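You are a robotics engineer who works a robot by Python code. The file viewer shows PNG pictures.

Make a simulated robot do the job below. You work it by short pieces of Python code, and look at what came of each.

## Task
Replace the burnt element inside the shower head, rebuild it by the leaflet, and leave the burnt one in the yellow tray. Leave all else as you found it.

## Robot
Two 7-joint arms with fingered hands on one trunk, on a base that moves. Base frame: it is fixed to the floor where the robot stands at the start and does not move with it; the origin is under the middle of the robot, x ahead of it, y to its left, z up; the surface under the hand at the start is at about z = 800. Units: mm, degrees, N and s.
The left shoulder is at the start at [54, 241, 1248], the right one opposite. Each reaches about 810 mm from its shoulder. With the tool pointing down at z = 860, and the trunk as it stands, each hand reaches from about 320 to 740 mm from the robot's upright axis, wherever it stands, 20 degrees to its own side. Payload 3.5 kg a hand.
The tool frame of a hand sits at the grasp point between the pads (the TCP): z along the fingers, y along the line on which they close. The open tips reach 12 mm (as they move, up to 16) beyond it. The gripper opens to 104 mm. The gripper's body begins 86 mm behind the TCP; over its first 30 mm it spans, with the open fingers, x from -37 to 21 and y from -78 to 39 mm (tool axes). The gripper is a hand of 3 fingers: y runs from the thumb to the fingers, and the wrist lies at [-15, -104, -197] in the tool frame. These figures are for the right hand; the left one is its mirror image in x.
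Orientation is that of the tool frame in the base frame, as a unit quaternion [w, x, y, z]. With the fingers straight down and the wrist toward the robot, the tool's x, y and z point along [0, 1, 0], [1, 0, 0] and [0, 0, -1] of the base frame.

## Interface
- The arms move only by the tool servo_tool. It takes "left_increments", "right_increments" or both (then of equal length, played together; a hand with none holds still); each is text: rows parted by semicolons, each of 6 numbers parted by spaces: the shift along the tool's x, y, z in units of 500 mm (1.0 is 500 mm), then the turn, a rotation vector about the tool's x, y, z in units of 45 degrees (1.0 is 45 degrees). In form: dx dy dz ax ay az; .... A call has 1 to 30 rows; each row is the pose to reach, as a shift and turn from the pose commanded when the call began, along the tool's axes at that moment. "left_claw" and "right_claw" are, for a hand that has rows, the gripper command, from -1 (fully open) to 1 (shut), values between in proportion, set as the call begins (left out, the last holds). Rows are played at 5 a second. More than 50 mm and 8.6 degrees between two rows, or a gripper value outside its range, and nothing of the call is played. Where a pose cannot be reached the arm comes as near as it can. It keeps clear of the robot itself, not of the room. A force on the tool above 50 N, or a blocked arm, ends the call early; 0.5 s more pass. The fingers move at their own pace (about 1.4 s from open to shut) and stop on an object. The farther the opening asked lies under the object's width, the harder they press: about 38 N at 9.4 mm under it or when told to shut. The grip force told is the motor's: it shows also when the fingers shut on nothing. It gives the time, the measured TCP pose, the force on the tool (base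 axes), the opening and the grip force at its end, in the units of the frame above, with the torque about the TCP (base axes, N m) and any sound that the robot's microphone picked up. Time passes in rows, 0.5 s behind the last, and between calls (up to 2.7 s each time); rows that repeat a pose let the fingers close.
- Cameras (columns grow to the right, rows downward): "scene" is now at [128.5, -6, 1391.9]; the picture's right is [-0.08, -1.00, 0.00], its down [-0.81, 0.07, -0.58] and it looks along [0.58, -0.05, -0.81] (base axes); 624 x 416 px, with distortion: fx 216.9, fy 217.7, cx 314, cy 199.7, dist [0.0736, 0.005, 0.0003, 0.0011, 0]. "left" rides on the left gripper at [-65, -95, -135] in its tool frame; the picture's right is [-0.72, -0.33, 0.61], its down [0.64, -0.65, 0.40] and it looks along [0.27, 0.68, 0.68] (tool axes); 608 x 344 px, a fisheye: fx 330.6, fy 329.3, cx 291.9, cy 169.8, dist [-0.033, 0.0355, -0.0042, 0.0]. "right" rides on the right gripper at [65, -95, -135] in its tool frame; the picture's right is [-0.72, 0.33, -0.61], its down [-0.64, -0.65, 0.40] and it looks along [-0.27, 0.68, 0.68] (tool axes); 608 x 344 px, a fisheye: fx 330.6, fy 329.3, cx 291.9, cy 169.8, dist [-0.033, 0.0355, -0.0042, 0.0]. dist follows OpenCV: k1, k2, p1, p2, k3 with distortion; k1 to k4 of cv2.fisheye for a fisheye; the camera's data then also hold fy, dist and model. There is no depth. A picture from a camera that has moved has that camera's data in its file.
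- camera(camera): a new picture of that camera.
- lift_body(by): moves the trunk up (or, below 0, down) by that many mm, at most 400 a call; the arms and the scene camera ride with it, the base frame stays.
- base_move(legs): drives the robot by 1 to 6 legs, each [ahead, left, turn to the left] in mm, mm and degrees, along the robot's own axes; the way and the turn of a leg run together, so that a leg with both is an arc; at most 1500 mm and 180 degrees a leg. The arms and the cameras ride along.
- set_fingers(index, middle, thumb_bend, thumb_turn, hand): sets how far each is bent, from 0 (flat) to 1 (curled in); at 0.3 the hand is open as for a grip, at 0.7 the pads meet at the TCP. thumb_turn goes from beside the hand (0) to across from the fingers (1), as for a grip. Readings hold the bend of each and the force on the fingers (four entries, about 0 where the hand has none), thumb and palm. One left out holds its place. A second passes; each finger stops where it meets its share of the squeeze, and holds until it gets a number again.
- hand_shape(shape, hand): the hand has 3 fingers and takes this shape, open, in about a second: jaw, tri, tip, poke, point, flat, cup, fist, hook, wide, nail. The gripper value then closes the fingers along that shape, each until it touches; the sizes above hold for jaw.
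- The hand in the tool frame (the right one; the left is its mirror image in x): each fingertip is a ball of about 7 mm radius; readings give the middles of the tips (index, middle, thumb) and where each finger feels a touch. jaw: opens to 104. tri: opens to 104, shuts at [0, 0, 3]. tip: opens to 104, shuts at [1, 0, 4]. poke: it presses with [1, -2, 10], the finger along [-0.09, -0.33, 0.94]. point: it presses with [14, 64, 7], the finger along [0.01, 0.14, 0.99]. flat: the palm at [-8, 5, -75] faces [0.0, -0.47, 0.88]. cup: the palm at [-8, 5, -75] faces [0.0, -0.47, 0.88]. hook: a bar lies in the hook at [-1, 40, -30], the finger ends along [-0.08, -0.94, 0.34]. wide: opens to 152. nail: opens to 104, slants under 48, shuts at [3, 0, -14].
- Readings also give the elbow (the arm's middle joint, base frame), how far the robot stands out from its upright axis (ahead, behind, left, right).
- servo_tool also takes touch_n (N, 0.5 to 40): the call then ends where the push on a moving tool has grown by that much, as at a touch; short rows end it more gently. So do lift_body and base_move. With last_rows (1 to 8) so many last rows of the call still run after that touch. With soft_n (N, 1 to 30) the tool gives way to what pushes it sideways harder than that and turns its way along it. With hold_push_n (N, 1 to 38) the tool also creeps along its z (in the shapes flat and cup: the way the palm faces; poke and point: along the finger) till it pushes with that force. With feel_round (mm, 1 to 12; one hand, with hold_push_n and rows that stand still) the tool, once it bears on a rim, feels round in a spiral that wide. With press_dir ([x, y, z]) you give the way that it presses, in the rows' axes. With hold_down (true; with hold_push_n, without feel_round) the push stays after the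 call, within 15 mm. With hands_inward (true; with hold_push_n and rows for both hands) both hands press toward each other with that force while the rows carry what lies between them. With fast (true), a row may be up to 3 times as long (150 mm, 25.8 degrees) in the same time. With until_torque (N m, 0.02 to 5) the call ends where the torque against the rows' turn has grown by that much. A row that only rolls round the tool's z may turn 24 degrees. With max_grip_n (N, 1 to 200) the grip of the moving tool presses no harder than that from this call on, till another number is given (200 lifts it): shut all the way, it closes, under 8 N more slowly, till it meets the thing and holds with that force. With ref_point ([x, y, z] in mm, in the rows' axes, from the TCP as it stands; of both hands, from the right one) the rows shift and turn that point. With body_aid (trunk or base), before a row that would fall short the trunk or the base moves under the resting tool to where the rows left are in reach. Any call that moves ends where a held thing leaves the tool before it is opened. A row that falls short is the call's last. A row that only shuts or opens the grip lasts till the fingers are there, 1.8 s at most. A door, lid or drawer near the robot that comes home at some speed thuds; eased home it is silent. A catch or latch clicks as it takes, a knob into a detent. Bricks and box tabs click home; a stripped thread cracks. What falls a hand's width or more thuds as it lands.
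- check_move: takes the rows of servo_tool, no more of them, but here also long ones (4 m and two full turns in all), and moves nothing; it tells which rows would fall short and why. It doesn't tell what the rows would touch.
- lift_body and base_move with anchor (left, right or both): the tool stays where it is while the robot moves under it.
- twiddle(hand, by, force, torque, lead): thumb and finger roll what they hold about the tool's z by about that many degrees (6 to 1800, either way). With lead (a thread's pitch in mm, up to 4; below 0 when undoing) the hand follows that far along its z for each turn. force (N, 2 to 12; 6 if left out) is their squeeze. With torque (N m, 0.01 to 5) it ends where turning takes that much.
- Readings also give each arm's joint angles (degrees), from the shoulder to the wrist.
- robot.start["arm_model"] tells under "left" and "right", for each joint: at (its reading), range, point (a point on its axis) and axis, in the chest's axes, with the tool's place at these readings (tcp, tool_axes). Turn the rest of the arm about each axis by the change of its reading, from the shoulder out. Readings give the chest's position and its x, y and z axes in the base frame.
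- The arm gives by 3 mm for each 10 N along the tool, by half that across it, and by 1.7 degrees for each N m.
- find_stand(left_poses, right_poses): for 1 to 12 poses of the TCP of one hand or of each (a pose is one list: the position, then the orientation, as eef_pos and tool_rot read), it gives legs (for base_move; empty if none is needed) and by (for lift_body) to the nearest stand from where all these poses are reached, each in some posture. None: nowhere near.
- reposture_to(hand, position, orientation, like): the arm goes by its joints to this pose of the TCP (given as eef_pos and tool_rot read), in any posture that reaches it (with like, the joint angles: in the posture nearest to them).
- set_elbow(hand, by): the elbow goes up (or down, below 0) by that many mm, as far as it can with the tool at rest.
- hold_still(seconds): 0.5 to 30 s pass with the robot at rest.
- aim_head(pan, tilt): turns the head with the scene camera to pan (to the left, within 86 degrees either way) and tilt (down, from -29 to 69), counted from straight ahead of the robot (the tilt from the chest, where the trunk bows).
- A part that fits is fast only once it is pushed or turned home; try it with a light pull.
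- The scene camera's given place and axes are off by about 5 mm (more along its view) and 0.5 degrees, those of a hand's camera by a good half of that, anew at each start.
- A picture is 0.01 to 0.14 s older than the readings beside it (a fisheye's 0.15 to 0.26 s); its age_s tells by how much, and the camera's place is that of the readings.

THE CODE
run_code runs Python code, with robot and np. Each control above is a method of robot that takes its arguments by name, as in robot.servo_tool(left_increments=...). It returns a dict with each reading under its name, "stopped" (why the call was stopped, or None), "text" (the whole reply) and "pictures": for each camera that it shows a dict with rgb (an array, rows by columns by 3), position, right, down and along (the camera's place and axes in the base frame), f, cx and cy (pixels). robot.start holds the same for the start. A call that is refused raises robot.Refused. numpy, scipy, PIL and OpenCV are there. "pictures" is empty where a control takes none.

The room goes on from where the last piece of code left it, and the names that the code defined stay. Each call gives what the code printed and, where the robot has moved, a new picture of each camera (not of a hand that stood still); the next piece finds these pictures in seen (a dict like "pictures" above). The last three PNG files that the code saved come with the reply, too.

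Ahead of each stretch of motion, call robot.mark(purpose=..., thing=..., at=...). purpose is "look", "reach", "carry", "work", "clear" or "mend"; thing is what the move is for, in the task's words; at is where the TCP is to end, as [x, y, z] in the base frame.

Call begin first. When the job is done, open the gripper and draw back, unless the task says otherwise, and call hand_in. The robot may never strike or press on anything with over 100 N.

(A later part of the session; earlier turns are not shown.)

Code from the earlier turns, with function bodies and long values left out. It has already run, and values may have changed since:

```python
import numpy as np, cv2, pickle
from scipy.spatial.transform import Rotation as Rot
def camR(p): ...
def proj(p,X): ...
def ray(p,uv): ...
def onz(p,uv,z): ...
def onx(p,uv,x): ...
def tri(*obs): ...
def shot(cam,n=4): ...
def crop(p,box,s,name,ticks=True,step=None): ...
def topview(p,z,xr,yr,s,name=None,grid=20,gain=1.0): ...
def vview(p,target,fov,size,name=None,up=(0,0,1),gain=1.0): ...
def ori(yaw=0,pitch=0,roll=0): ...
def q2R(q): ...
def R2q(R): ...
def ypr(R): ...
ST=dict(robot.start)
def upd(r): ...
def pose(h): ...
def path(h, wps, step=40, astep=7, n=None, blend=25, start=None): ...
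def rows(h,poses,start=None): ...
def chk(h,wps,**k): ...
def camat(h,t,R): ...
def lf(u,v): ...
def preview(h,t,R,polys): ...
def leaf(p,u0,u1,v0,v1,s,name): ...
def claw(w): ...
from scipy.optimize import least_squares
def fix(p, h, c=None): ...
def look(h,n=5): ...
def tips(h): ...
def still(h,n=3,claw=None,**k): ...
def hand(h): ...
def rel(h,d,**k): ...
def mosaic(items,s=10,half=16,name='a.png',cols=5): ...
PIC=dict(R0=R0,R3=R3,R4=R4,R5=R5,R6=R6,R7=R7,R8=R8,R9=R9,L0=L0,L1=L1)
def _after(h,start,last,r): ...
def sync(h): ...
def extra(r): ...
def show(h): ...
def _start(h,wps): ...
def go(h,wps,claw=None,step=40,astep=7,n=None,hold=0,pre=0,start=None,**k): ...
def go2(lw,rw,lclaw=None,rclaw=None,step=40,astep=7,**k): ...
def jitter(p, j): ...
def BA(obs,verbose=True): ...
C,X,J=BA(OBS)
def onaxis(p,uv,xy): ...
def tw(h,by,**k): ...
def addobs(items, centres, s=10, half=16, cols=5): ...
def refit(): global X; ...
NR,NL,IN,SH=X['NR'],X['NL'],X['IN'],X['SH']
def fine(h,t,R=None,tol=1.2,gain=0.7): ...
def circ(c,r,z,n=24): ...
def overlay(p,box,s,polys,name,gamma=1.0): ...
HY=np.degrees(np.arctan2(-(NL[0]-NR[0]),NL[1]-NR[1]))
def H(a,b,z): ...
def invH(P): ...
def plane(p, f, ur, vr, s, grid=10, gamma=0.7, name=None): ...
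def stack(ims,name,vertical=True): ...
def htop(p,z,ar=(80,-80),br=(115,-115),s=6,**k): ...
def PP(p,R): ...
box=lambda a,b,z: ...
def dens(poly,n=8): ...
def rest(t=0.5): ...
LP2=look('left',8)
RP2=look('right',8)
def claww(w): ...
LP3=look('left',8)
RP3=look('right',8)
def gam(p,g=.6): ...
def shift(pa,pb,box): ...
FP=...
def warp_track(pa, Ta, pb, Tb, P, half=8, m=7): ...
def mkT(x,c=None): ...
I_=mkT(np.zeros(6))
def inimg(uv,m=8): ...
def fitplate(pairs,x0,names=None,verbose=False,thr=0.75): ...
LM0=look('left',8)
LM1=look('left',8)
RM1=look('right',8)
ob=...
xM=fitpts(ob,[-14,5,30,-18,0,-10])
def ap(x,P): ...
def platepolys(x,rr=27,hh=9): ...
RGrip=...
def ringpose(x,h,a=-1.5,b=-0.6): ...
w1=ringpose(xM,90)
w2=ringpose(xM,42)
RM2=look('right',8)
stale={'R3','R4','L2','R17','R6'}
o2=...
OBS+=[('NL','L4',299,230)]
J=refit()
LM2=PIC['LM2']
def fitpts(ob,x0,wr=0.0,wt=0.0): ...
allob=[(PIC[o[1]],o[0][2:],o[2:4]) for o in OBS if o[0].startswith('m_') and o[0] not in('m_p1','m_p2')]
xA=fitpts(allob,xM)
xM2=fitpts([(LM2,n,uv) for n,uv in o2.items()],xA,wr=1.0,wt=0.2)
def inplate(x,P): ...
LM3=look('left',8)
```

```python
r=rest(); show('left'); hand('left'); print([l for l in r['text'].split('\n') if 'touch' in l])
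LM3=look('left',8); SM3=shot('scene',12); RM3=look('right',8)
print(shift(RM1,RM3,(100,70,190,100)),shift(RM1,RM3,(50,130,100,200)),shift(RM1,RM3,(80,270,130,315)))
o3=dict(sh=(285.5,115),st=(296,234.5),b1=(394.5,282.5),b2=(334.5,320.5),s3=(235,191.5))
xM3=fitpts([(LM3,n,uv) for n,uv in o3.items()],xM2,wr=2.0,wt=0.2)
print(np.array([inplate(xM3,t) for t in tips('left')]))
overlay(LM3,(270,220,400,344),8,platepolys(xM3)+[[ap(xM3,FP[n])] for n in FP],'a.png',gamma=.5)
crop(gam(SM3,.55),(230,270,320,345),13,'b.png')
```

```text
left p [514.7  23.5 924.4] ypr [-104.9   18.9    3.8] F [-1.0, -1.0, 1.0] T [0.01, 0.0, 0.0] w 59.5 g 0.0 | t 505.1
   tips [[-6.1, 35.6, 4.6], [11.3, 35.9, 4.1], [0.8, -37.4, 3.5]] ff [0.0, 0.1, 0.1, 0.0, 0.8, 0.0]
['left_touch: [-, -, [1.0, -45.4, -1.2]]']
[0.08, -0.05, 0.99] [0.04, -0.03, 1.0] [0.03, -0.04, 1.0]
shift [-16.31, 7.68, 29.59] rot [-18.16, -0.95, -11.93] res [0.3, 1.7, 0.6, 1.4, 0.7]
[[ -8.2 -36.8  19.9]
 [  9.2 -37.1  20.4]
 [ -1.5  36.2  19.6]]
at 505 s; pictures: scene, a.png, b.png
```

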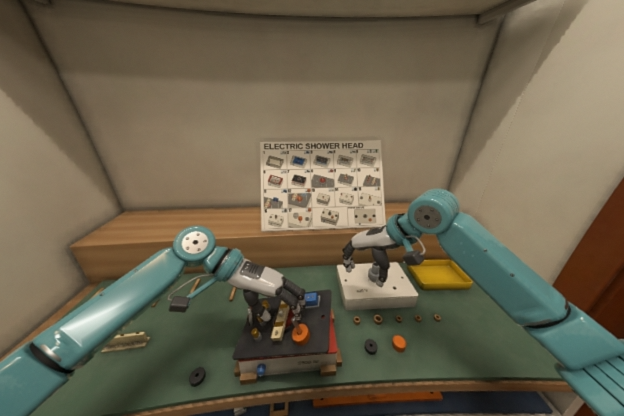

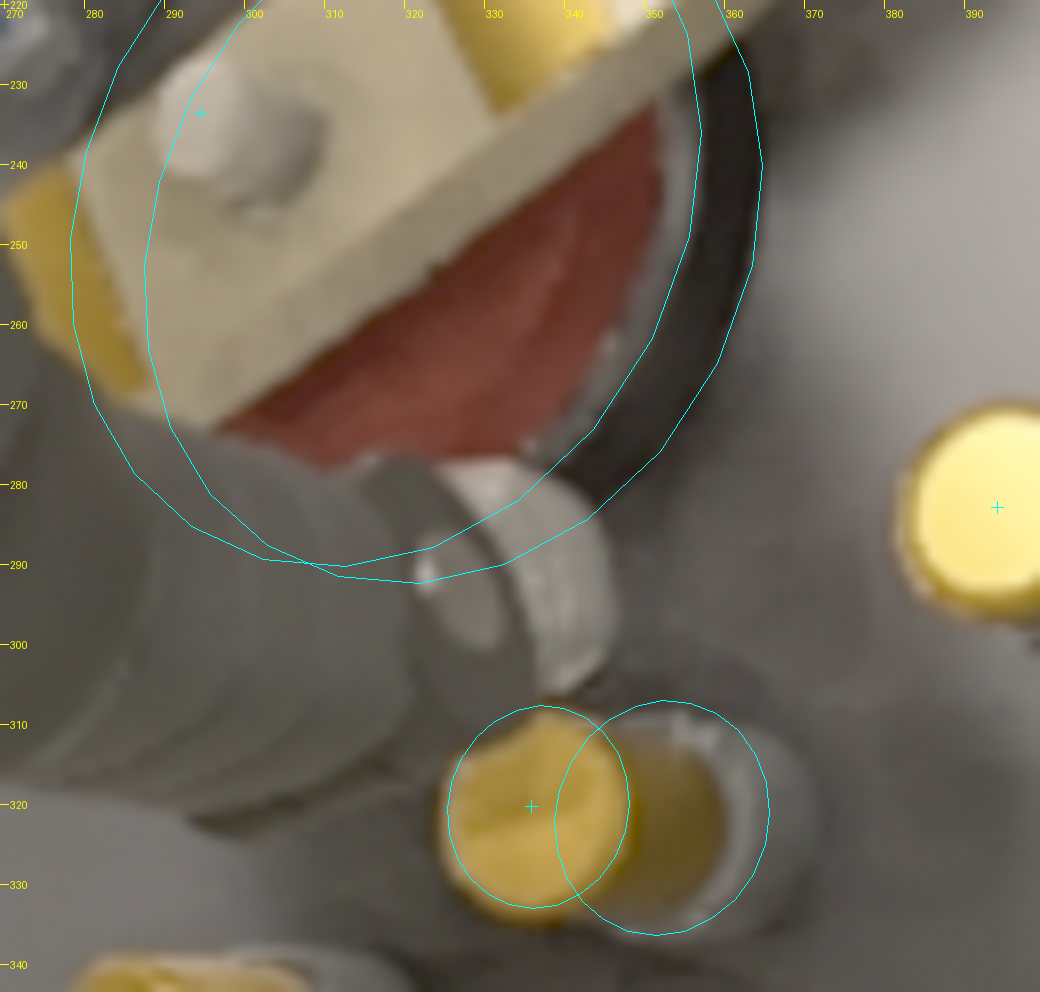

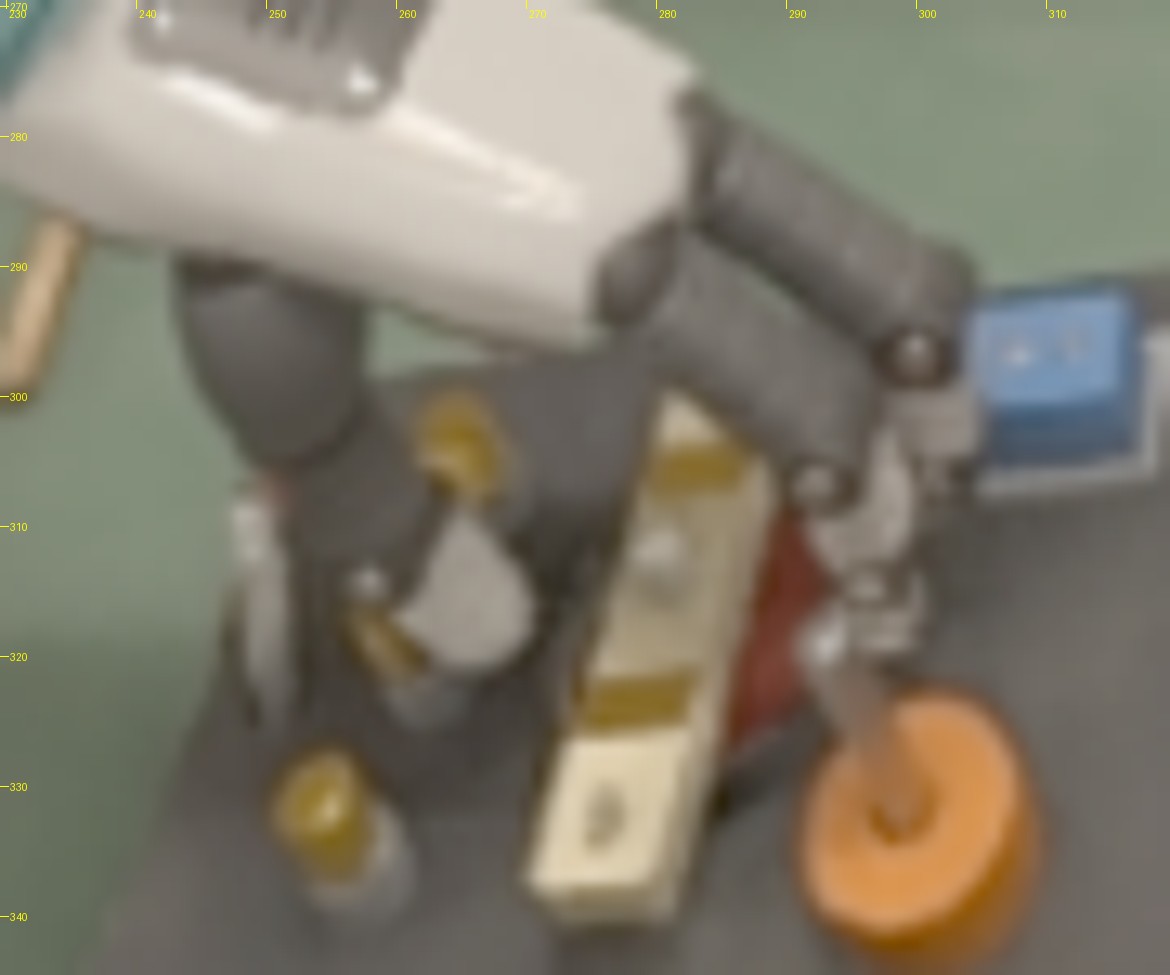

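```python
def touch(h,r): print('   ',[l for l in r['text'].split('\n') if l.startswith(h+'_touch')])
xG=xM3.copy(); xG[:3]-=mkT(xM3)[0]@(H(0,0.9,0)-H(0,0,0))
print(np.array([inplate(xG,t) for t in tips('left')]))
def ringpose2(x,hthumb,rad,phi=7,th=(0.8,-36,3.3)):
    Rg=Rot.from_euler('z',-phi,degrees=True).as_matrix()@ori(HY-90)
    Rg=Rg@Rot.from_rotvec([np.radians(-0.7),0,0]).as_matrix()
    t=H(-0.7+rad*np.sin(np.radians(phi))-1.0,0.3+rad*np.cos(np.radians(phi)),872+hthumb)-Rg@np.array(th)
    return ap(x,t),mkT(x)[0]@Rg
r=go('left',[ringpose2(xG,19,35),ringpose2(xG,13,35)],claw=claw(54.5),step=3,astep=3,touch_n=2,hold=2); hand('left'); touch('left',r)
print(np.array([inplate(xG,t) for t in tips('left')]))
LM4=look('left',8)
overlay(LM4,(230,90,530,344),5,platepolys(xG)+[[ap(xG,FP[n])] for n in FP],'a.png',gamma=.55)
```

```text
[[ -8.2 -35.9  19.9]
 [  9.2 -36.2  20.4]
 [ -1.5  37.1  19.6]]
left p [515.4  21.1 918.8] ypr [-112.1   17.9    6. ] F [-0.6, -0.3, -0.3] T [0.0, 0.02, 0.02] w 53.0 g 0.1 | t 506.9
   tips [[-5.9, 34.0, 3.4], [11.7, 34.0, 4.0], [-0.3, -34.7, 3.4]] ff [0.0, 0.0, 0.0, 0.1, 0.0, 0.1]
    []
[[-11.2 -33.6  14.7]
 [  6.3 -35.7  14.1]
 [  2.5  33.9  13.9]]
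at 507 s; pictures: scene, left, a.png
```

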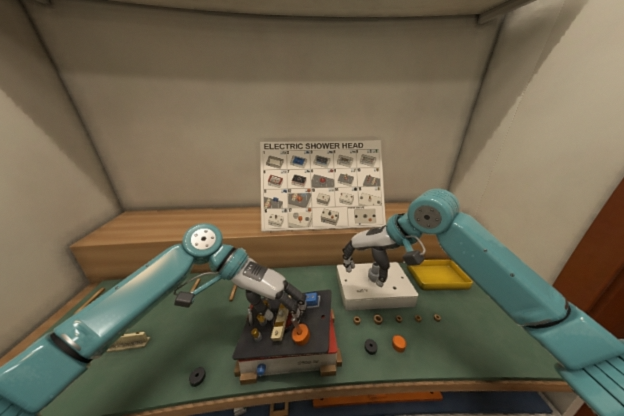

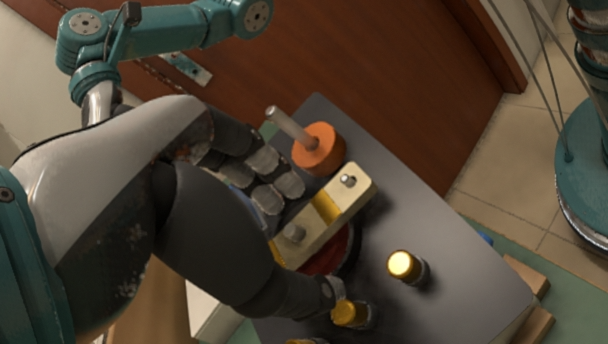

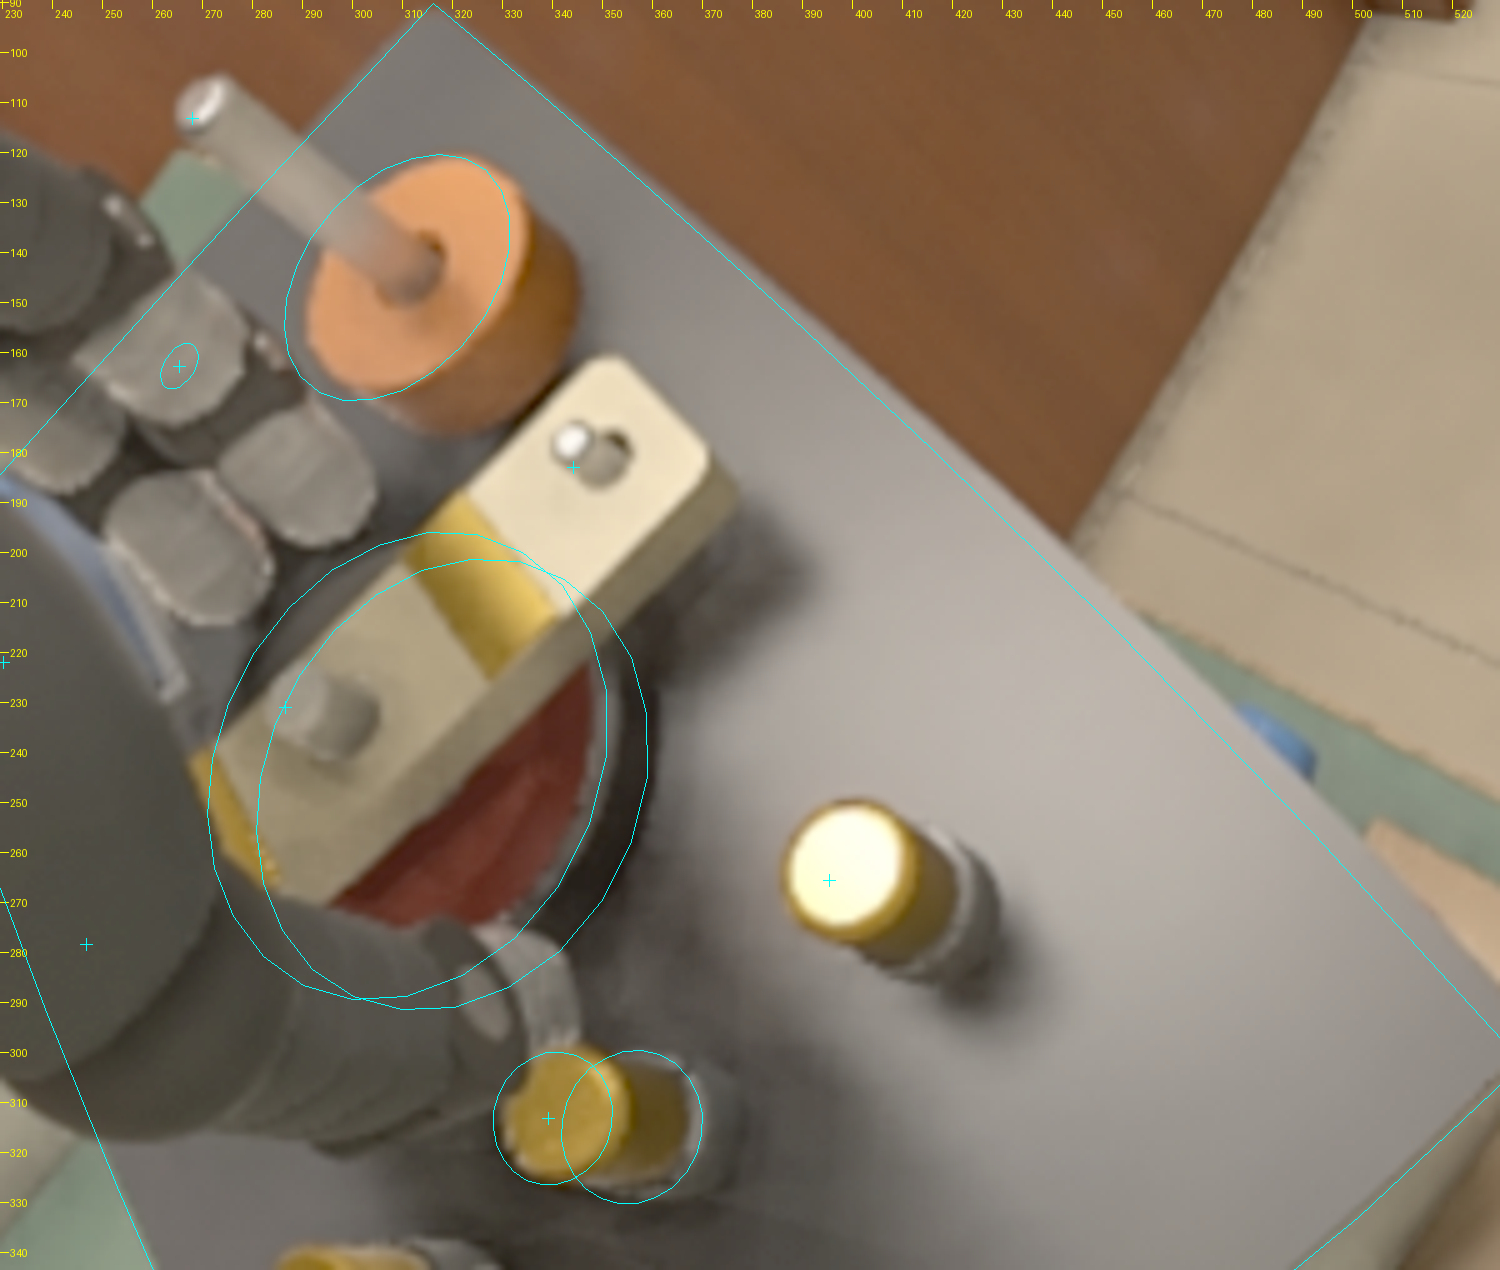

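```python
Rm=mkT(xG)[0]
def dplate(R,a,b,h): return R@(H(a,b,h)-H(0,0,0))
r=rel('left',dplate(Rm,-0.5,0.4,-10),step=1.5,touch_n=1.8,hold=1); hand('left'); touch('left',r)
print(np.array([inplate(xG,t) for t in tips('left')]))
LM5=look('left',8); RM5=look('right',8)
print(shift(RM1,RM5,(100,70,190,100)))
overlay(LM5,(230,90,530,344),5,platepolys(xG)+[[ap(xG,FP[n])] for n in FP],'a.png',gamma=.55)
crop(gam(RM5),(40,0,220,110),7,'b.png')
```

```text
left p [515.6  20.  914.9] ypr [-112.1   17.7    6. ] F [0.8, -0.1, 0.9] T [0.02, -0.03, -0.04] w 53.6 g 0.1 | t 508.6
   >> stopped in row 5 (left hand): the force on the tool changed by as much as was asked; the commanded pose now lies on the row's line, as far along as the tool got
   tips [[-5.9, 34.0, 3.4], [11.7, 34.0, 4.0], [-0.3, -34.7, 3.4]] ff [0.1, 0.0, 0.1, 0.0, 1.9, 0.0]
    ['left_touch: [-, -, [-1.5, -34.4, -2.2]]']
[[-11.  -33.4  10.6]
 [  6.5 -35.5  10. ]
 [  2.7  34.1  10. ]]
[0.02, -0.14, 0.98]
at 509 s; pictures: scene, left, a.png, b.png
```

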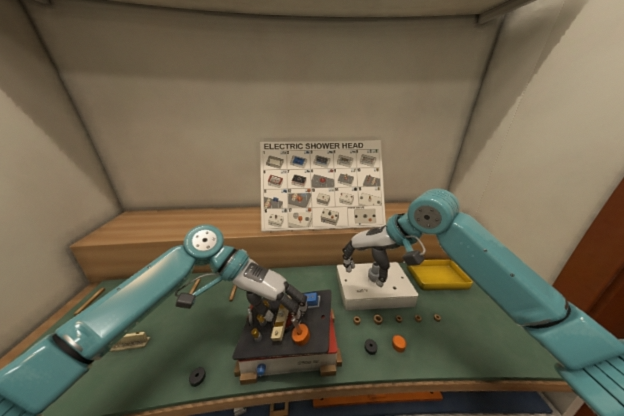

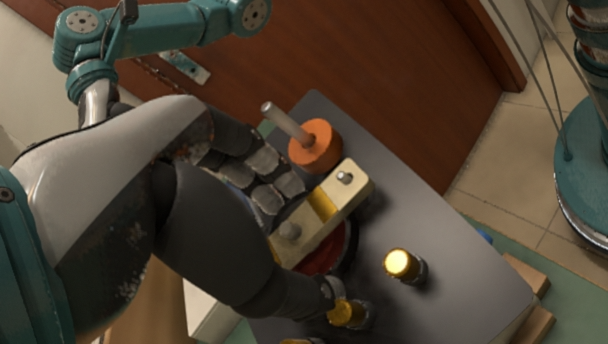

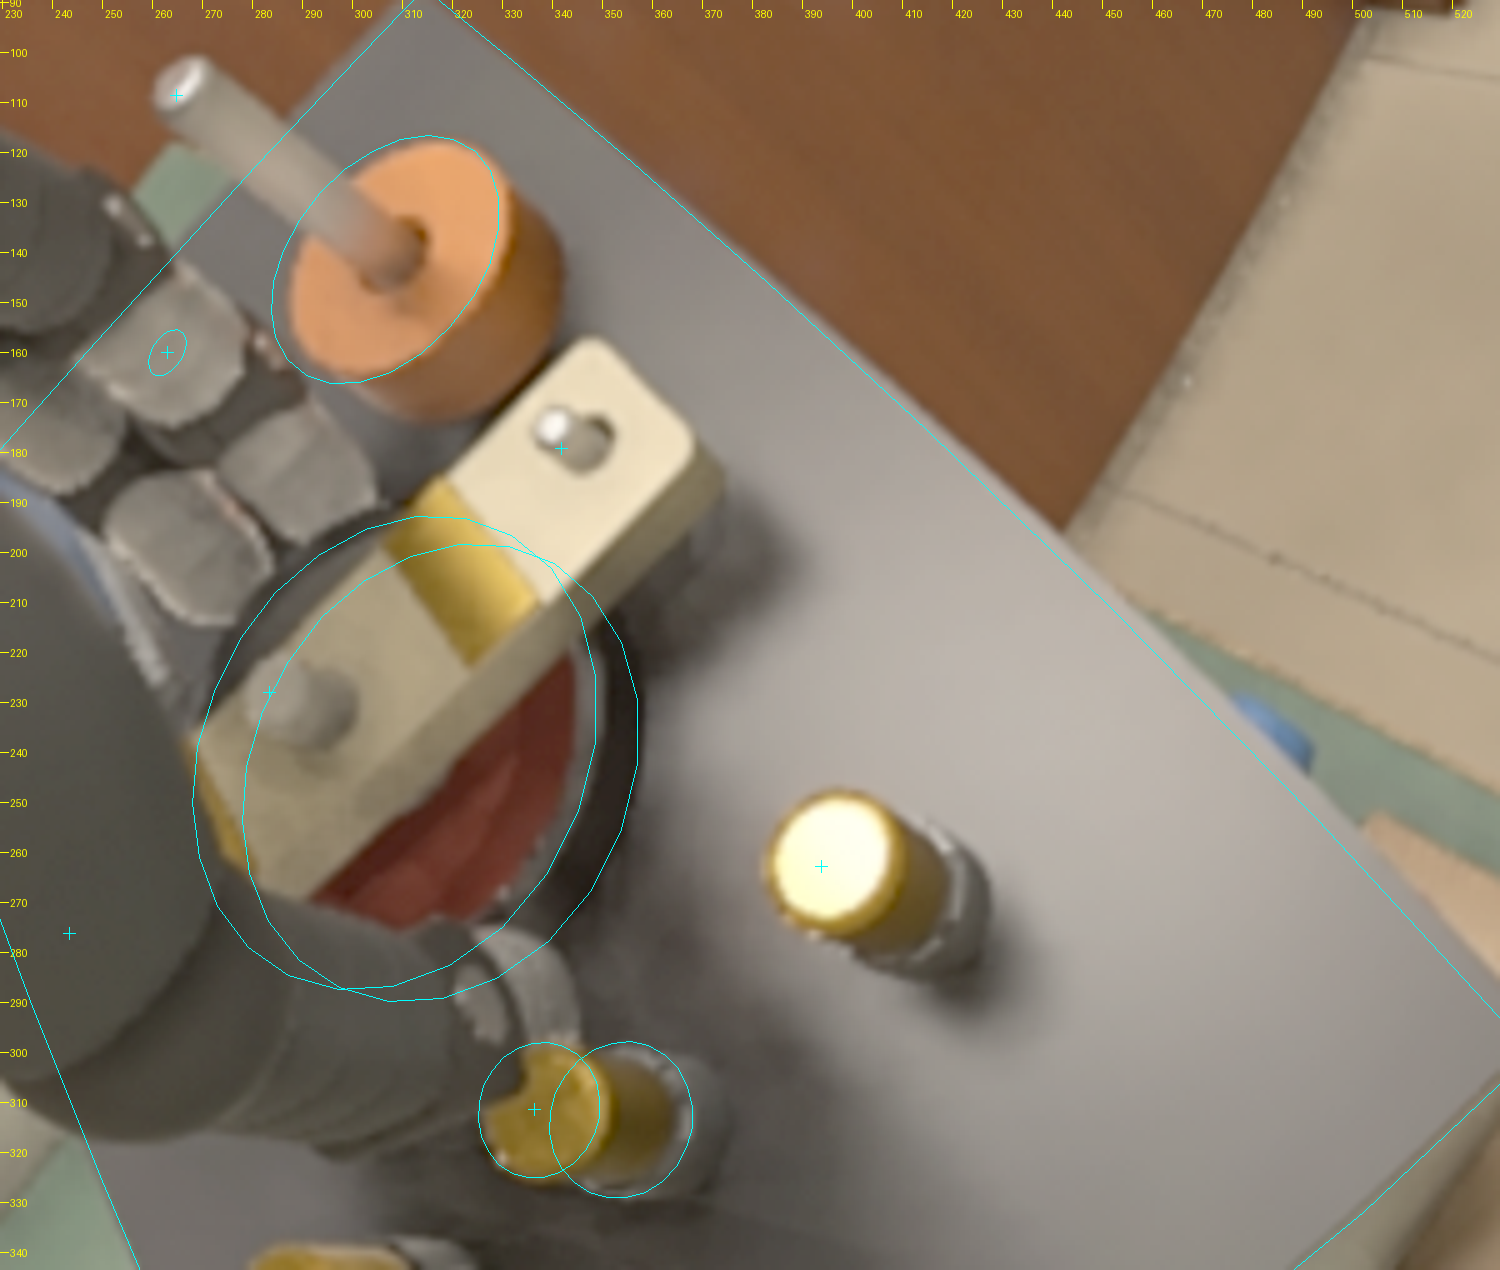

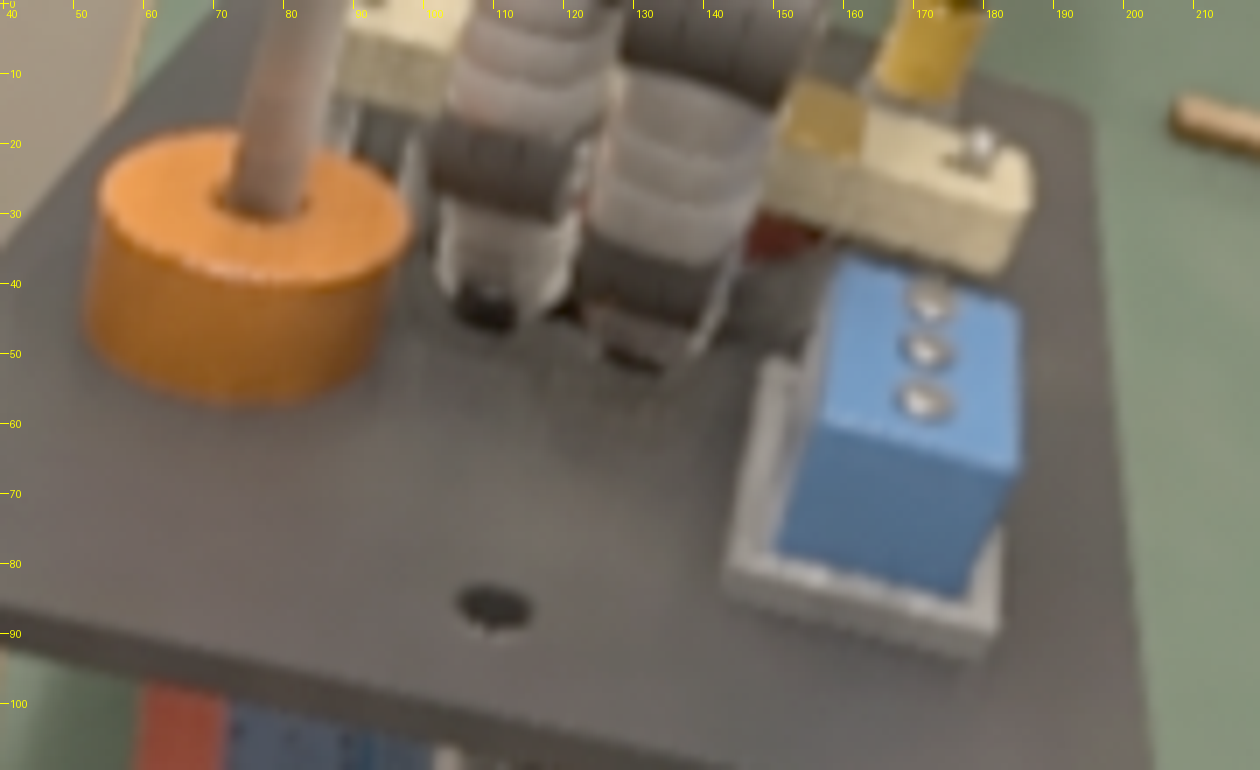

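```python
p,R=pose('left')
r=go('left',[(p+dplate(Rm,2.7,-0.1,0),R),(p+dplate(Rm,3.0,-0.2,-6),R)],step=1.3,touch_n=2.5,hold=1); hand('left'); touch('left',r)
print(np.array([inplate(xG,t) for t in tips('left')]))
LM6=look('left',8); RM6=look('right',8)
print(shift(RM1,RM6,(100,70,190,100)))
crop(gam(LM6,.55),(230,150,430,344),5,'a.png'); crop(gam(RM6),(40,0,220,110),7,'b.png')
```

```text
left p [517.7  18.4 916. ] ypr [-112.1   17.9    6. ] F [0.1, 0.5, -0.2] T [0.0, 0.03, 0.01] w 54.1 g 0.0 | t 510.2
   >> heard: pop / stopped in row 5 (left hand): the force on the tool changed by as much as was asked; the commanded pose now lies on the row's line, as far along as the tool got
   tips [[-5.9, 34.0, 3.4], [11.7, 34.0, 4.0], [-0.3, -34.7, 3.4]] ff [0.1, 0.0, 0.0, 0.0, 0.4, 0.1]
    ['left_touch: [-, -, [-2.9, -36.0, 8.7]]']
[[ -8.5 -34.7  11.2]
 [  9.  -36.8  10.7]
 [  5.2  32.8  10.5]]
[-0.11, 0.16, 0.98]
at 511 s; pictures: scene, a.png, b.png
```

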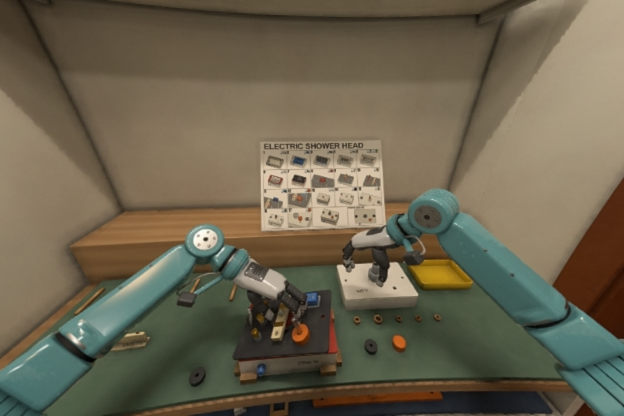

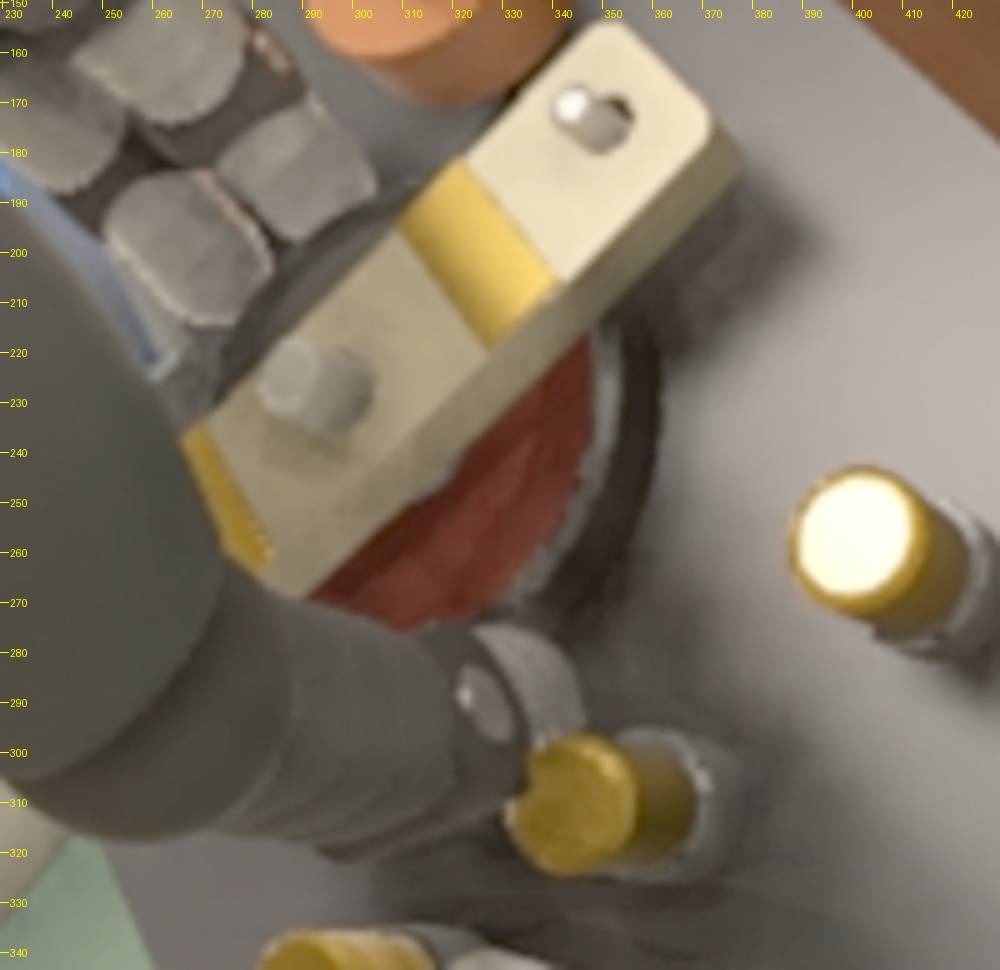

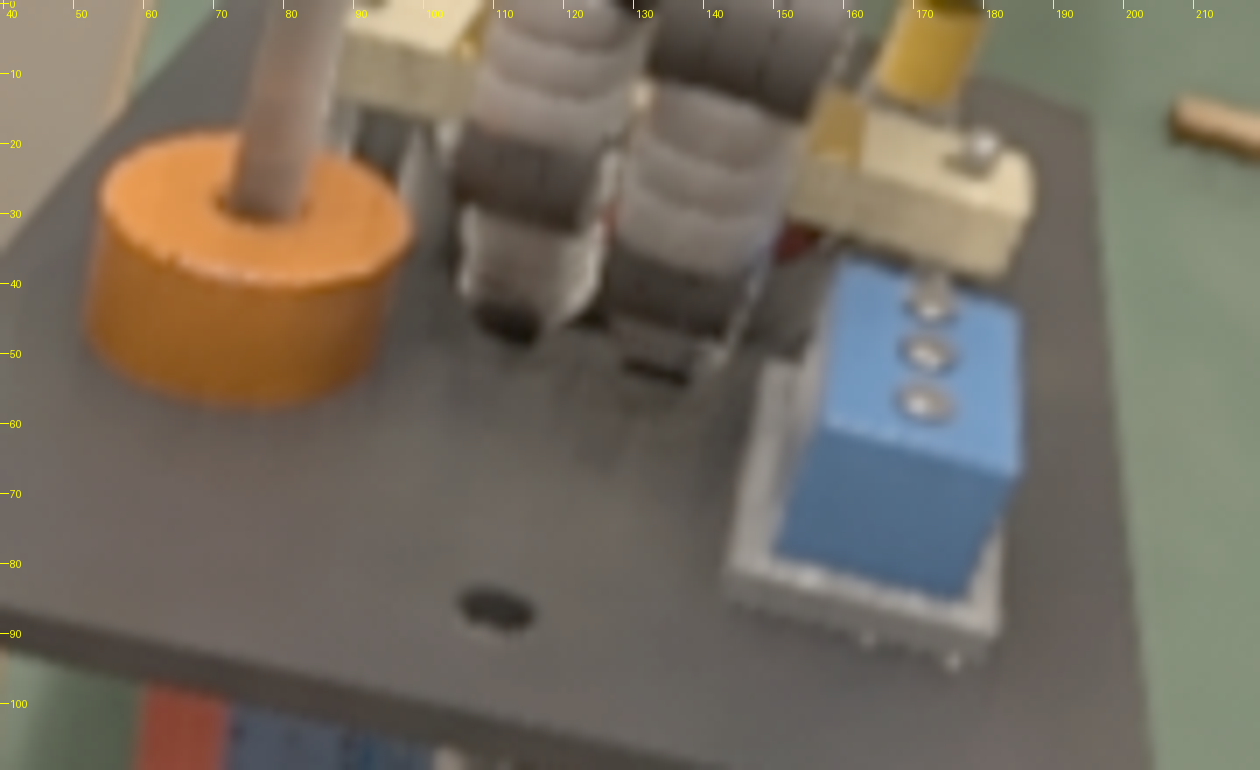

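```python
r=rel('left',dplate(Rm,0,0.6,-4),step=1.0,touch_n=3.5,hold=1); hand('left'); touch('left',r)
print(np.array([inplate(xG,t) for t in tips('left')]))
LM7=look('left',8); RM7=look('right',8)
print(shift(RM1,RM7,(100,70,190,100)))
crop(gam(LM7,.55),(230,150,430,344),5,'a.png'); crop(gam(RM7),(40,0,220,110),7,'b.png')
```

```text
left p [516.7  19.7 915.3] ypr [-112.1   17.7    6. ] F [-0.4, 1.9, 2.2] T [0.05, -0.01, 0.01] w 56.2 g 0.0 | t 511.9
   >> stopped in row 4 (left hand): the force on the tool changed by as much as was asked; the commanded pose now lies on the row's line, as far along as the tool got
   tips [[-5.9, 34.0, 3.4], [11.7, 34.0, 4.0], [0.1, -34.6, 3.7]] ff [0.0, 0.1, 0.0, 0.0, 2.4, 0.0]
    ['left_touch: [-, -, [-2.5, -38.0, 10.4]]']
[[ -9.8 -33.5  10.9]
 [  7.7 -35.6  10.3]
 [  4.3  33.9  10. ]]
[-0.12, 0.4, 0.96]
at 512 s; pictures: scene, a.png, b.png
```

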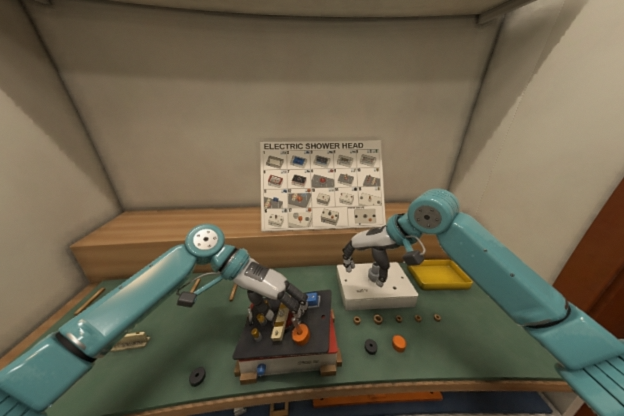

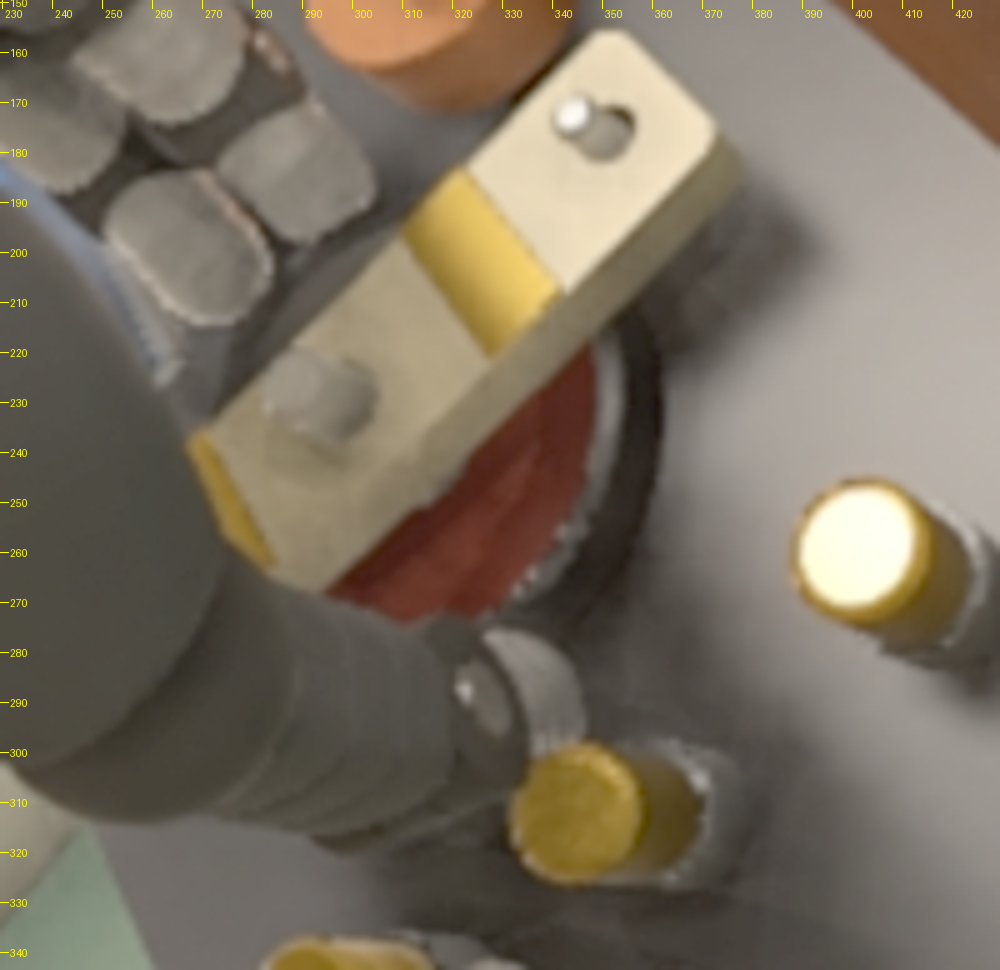

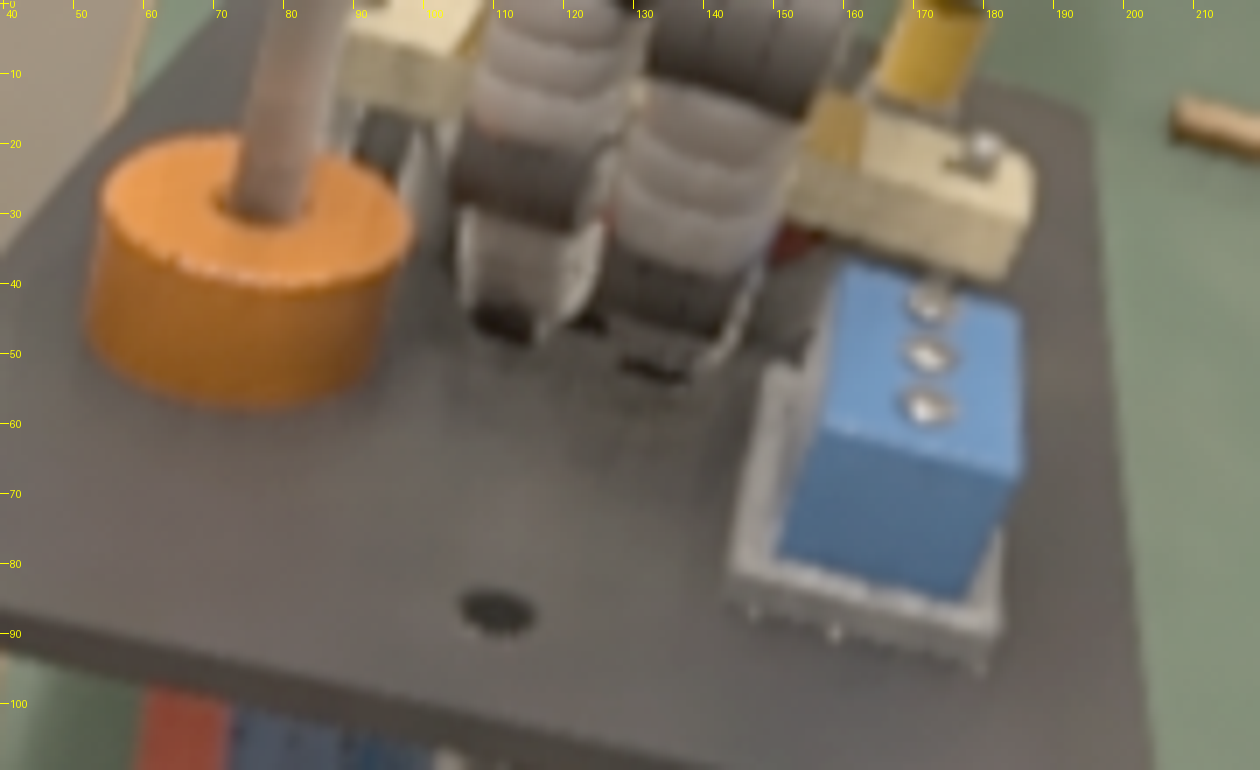

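```python
p,R=pose('left'); piv=p+R@np.array([0,-36,12.])
R2_=R@Rot.from_rotvec([np.radians(2.4),0,0]).as_matrix(); p2=piv-R2_@np.array([0,-36,12.])
r=go('left',[(p2,R2_)],astep=0.8,step=1,touch_n=3,hold=1); hand('left'); touch('left',r)
print(np.array([inplate(xG,t) for t in tips('left')]))
r=still('left',3,claw=1,max_grip_n=24); hand('left'); touch('left',r); print(ST['left_mean force'])
print(np.array([inplate(xG,t) for t in tips('left')]))
LM8=look('left',8); RM8=look('right',8)
print(shift(RM1,RM8,(100,70,190,100)))
crop(gam(LM8,.55),(230,150,430,344),5,'a.png'); crop(gam(RM8),(40,0,220,160),6,'b.png')
```

```text
left p [516.6  18.9 916.4] ypr [-112.    15.7    5.9] F [0.5, 1.0, 0.6] T [-0.02, -0.03, -0.01] w 54.3 g 0.1 | t 514.0
   >> stopped in row 6 (left hand): the force on the tool changed by as much as was asked; the commanded pose now lies on the row's line, as far along as the tool got
   tips [[-5.9, 34.0, 3.4], [11.7, 34.0, 4.0], [-0.3, -36.0, 2.4]] ff [0.0, 0.7, 0.0, 0.0, 0.2, 0.0]
    ['left_touch: [-, [6.7, 32.6, 11.5], -]']
[[ -9.7 -34.5  10.5]
 [  7.7 -36.6   9.9]
 [  4.3  34.3  13.3]]
left p [516.1  20.5 917.5] ypr [-112.    15.4    5.8] F [1.1, 0.6, 1.5] T [0.27, -0.11, 0.03] w 43.7 g 24.0 | t 515.4
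   tips [[-6.1, 29.7, 4.6], [10.8, 28.2, 4.1], [-0.4, -31.9, 2.8]] ff [14.4, 7.3, 0.1, 0.0, 22.1, 0.1]
    ['left_touch: [[-6.3, 27.0, 3.9], [9.8, 24.1, 4.5], [0.3, -28.5, 5.9]]']
[-0.02, 0.54, 0.82]
[[-10.2 -29.1  10.8]
 [  6.7 -29.7  11.3]
 [  2.9  31.3  14.5]]
[-0.22, 0.59, 0.95]
at 515 s; pictures: scene, left, a.png, b.png
```

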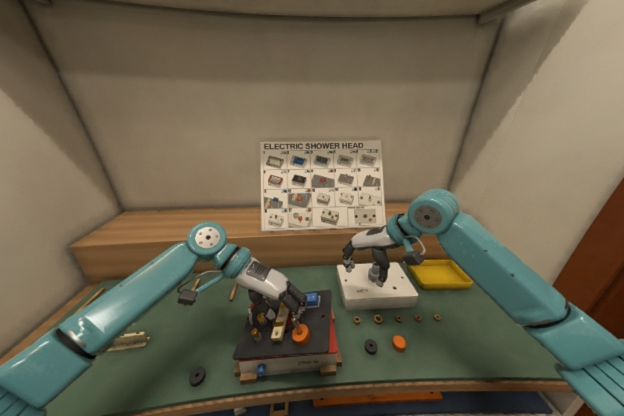

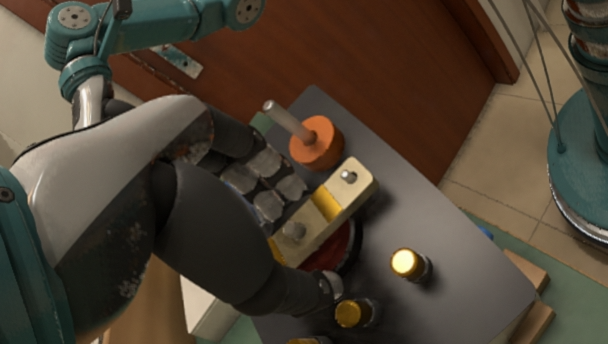

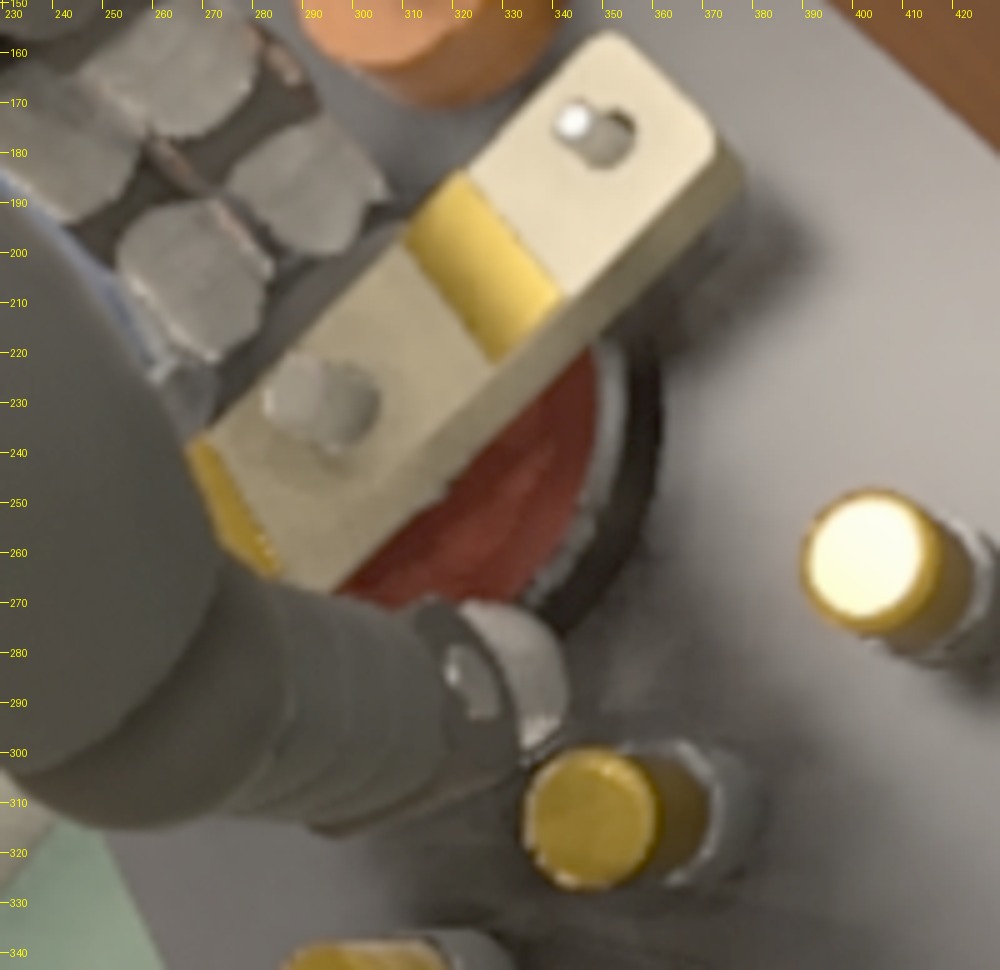

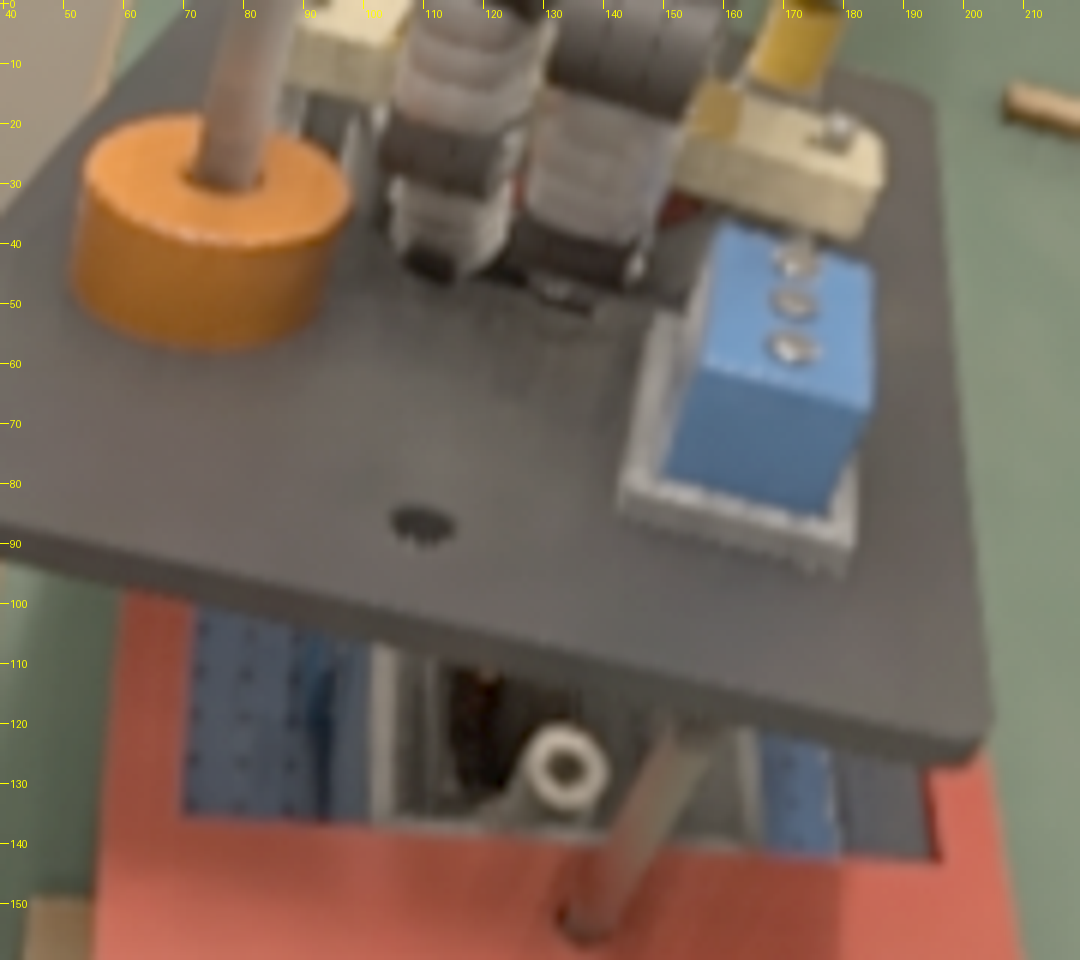

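```python
T1=mkT(xG)
print([ (n,shift(LM4,LM8,(int(u)-12,int(v)-12,int(u)+12,int(v)+12))) for n,(u,v) in dict(sh=(270,110),b1=(398,262),p1=(345,180)).items()])
xH=fitpts([(LM8,'sh',(268,105.5)),(LM8,'st',(288,229)),(LM8,'b1',(402.5,260.3))]+[(RM8,n,np.array(uv)+[-0.2,0.6]+(proj(RM8,ap(xG,FP[n]))-uv)) for n,uv in dict(s2=(172.2,49.5),hR=(110.2,86.5)).items()],xG,wr=2,wt=0.3)
hole=ap(xH,FP['hL']-[0,0,2]); print('hole',hole,'stud',NL)
def toolframe(h,P): p,R=pose(h); return R.T@(np.asarray(P)-p)
HOLE_T=toolframe('left',hole); RP_T=pose('left')[1].T@mkT(xH)[0]   # plate axes in the tool frame
print(HOLE_T)
R_now=mkT(xH)[0]; nrm=R_now[:,2]; ax=np.cross(nrm,[0,0,1]); tilt0=np.arcsin(np.linalg.norm(ax)); ax/=np.linalg.norm(ax)
def platepose(t,off):
    Rp=Rot.from_rotvec(ax*tilt0*min(t,1)).as_matrix()@R_now; Rt=Rp@RP_T.T
    hp=hole+np.array([off[0],off[1],58*t+min(3,20*t)]); return hp-Rt@HOLE_T,Rt
off=np.zeros(2); sync('left')
RB=[(290,112,345,175),(335,158,378,205),(388,245,432,285)]
for t in (0.15,0.35):
    r=go('left',[platepose(t,off)],step=2.2,astep=1.2,touch_n=7,hold=3); F=np.array(ST['left_mean force']); print('   mean',F,ST['left_finger forces'])
    Lx=look('left',4); print('   slip',[shift(LM8,Lx,b) for b in RB],'hole at',pose('left')[0]+pose('left')[1]@HOLE_T); touch('left',r)
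    if r['stopped']: break
    off+=np.clip(F[:2]*0.25,-1.5,1.5)
crop(gam(look('right')),(0,0,260,200),4,'a.png')
```

```text
[('sh', [-2.46, -5.27, 0.94]), ('b1', [3.94, -2.0, 1.0]), ('p1', [0.38, -4.1, 0.96])]
shift [-16.94, 6.87, 29.54] rot [-18.13, -1.05, -11.7] res [1.4, 2.4, 0.6, 0.5, 0.2]
hole [536.   94.1 873.5] stud [536.5  93.8 929.3]
[-11.3 -84.7  21.2]
left p [515.5  16.9 920.4] ypr [-111.8   14.2    5.8] F [-1.9, -5.0, 0.7] T [-0.07, 0.02, 0.03] w 32.9 g 24.0 | t 516.5
   >> stopped in row 3 (left hand): the force on the tool changed by as much as was asked; the commanded pose now lies on the row's line, as far along as the tool got
   mean [-0.   0.5  0.8] [14.8, 7.6, 0.1, 0.0, 16.8, 0.0]
   slip [[2.15, 5.44, 0.96], [1.96, 6.98, 0.94], [7.01, 14.0, 0.97]] hole at [535.5  91.4 878. ]
    ['left_touch: [[-5.8, 22.1, 4.1], [10.4, 20.0, 5.4], [0.3, -14.9, 1.7]]']
at 519 s; pictures: scene, left, a.png
```

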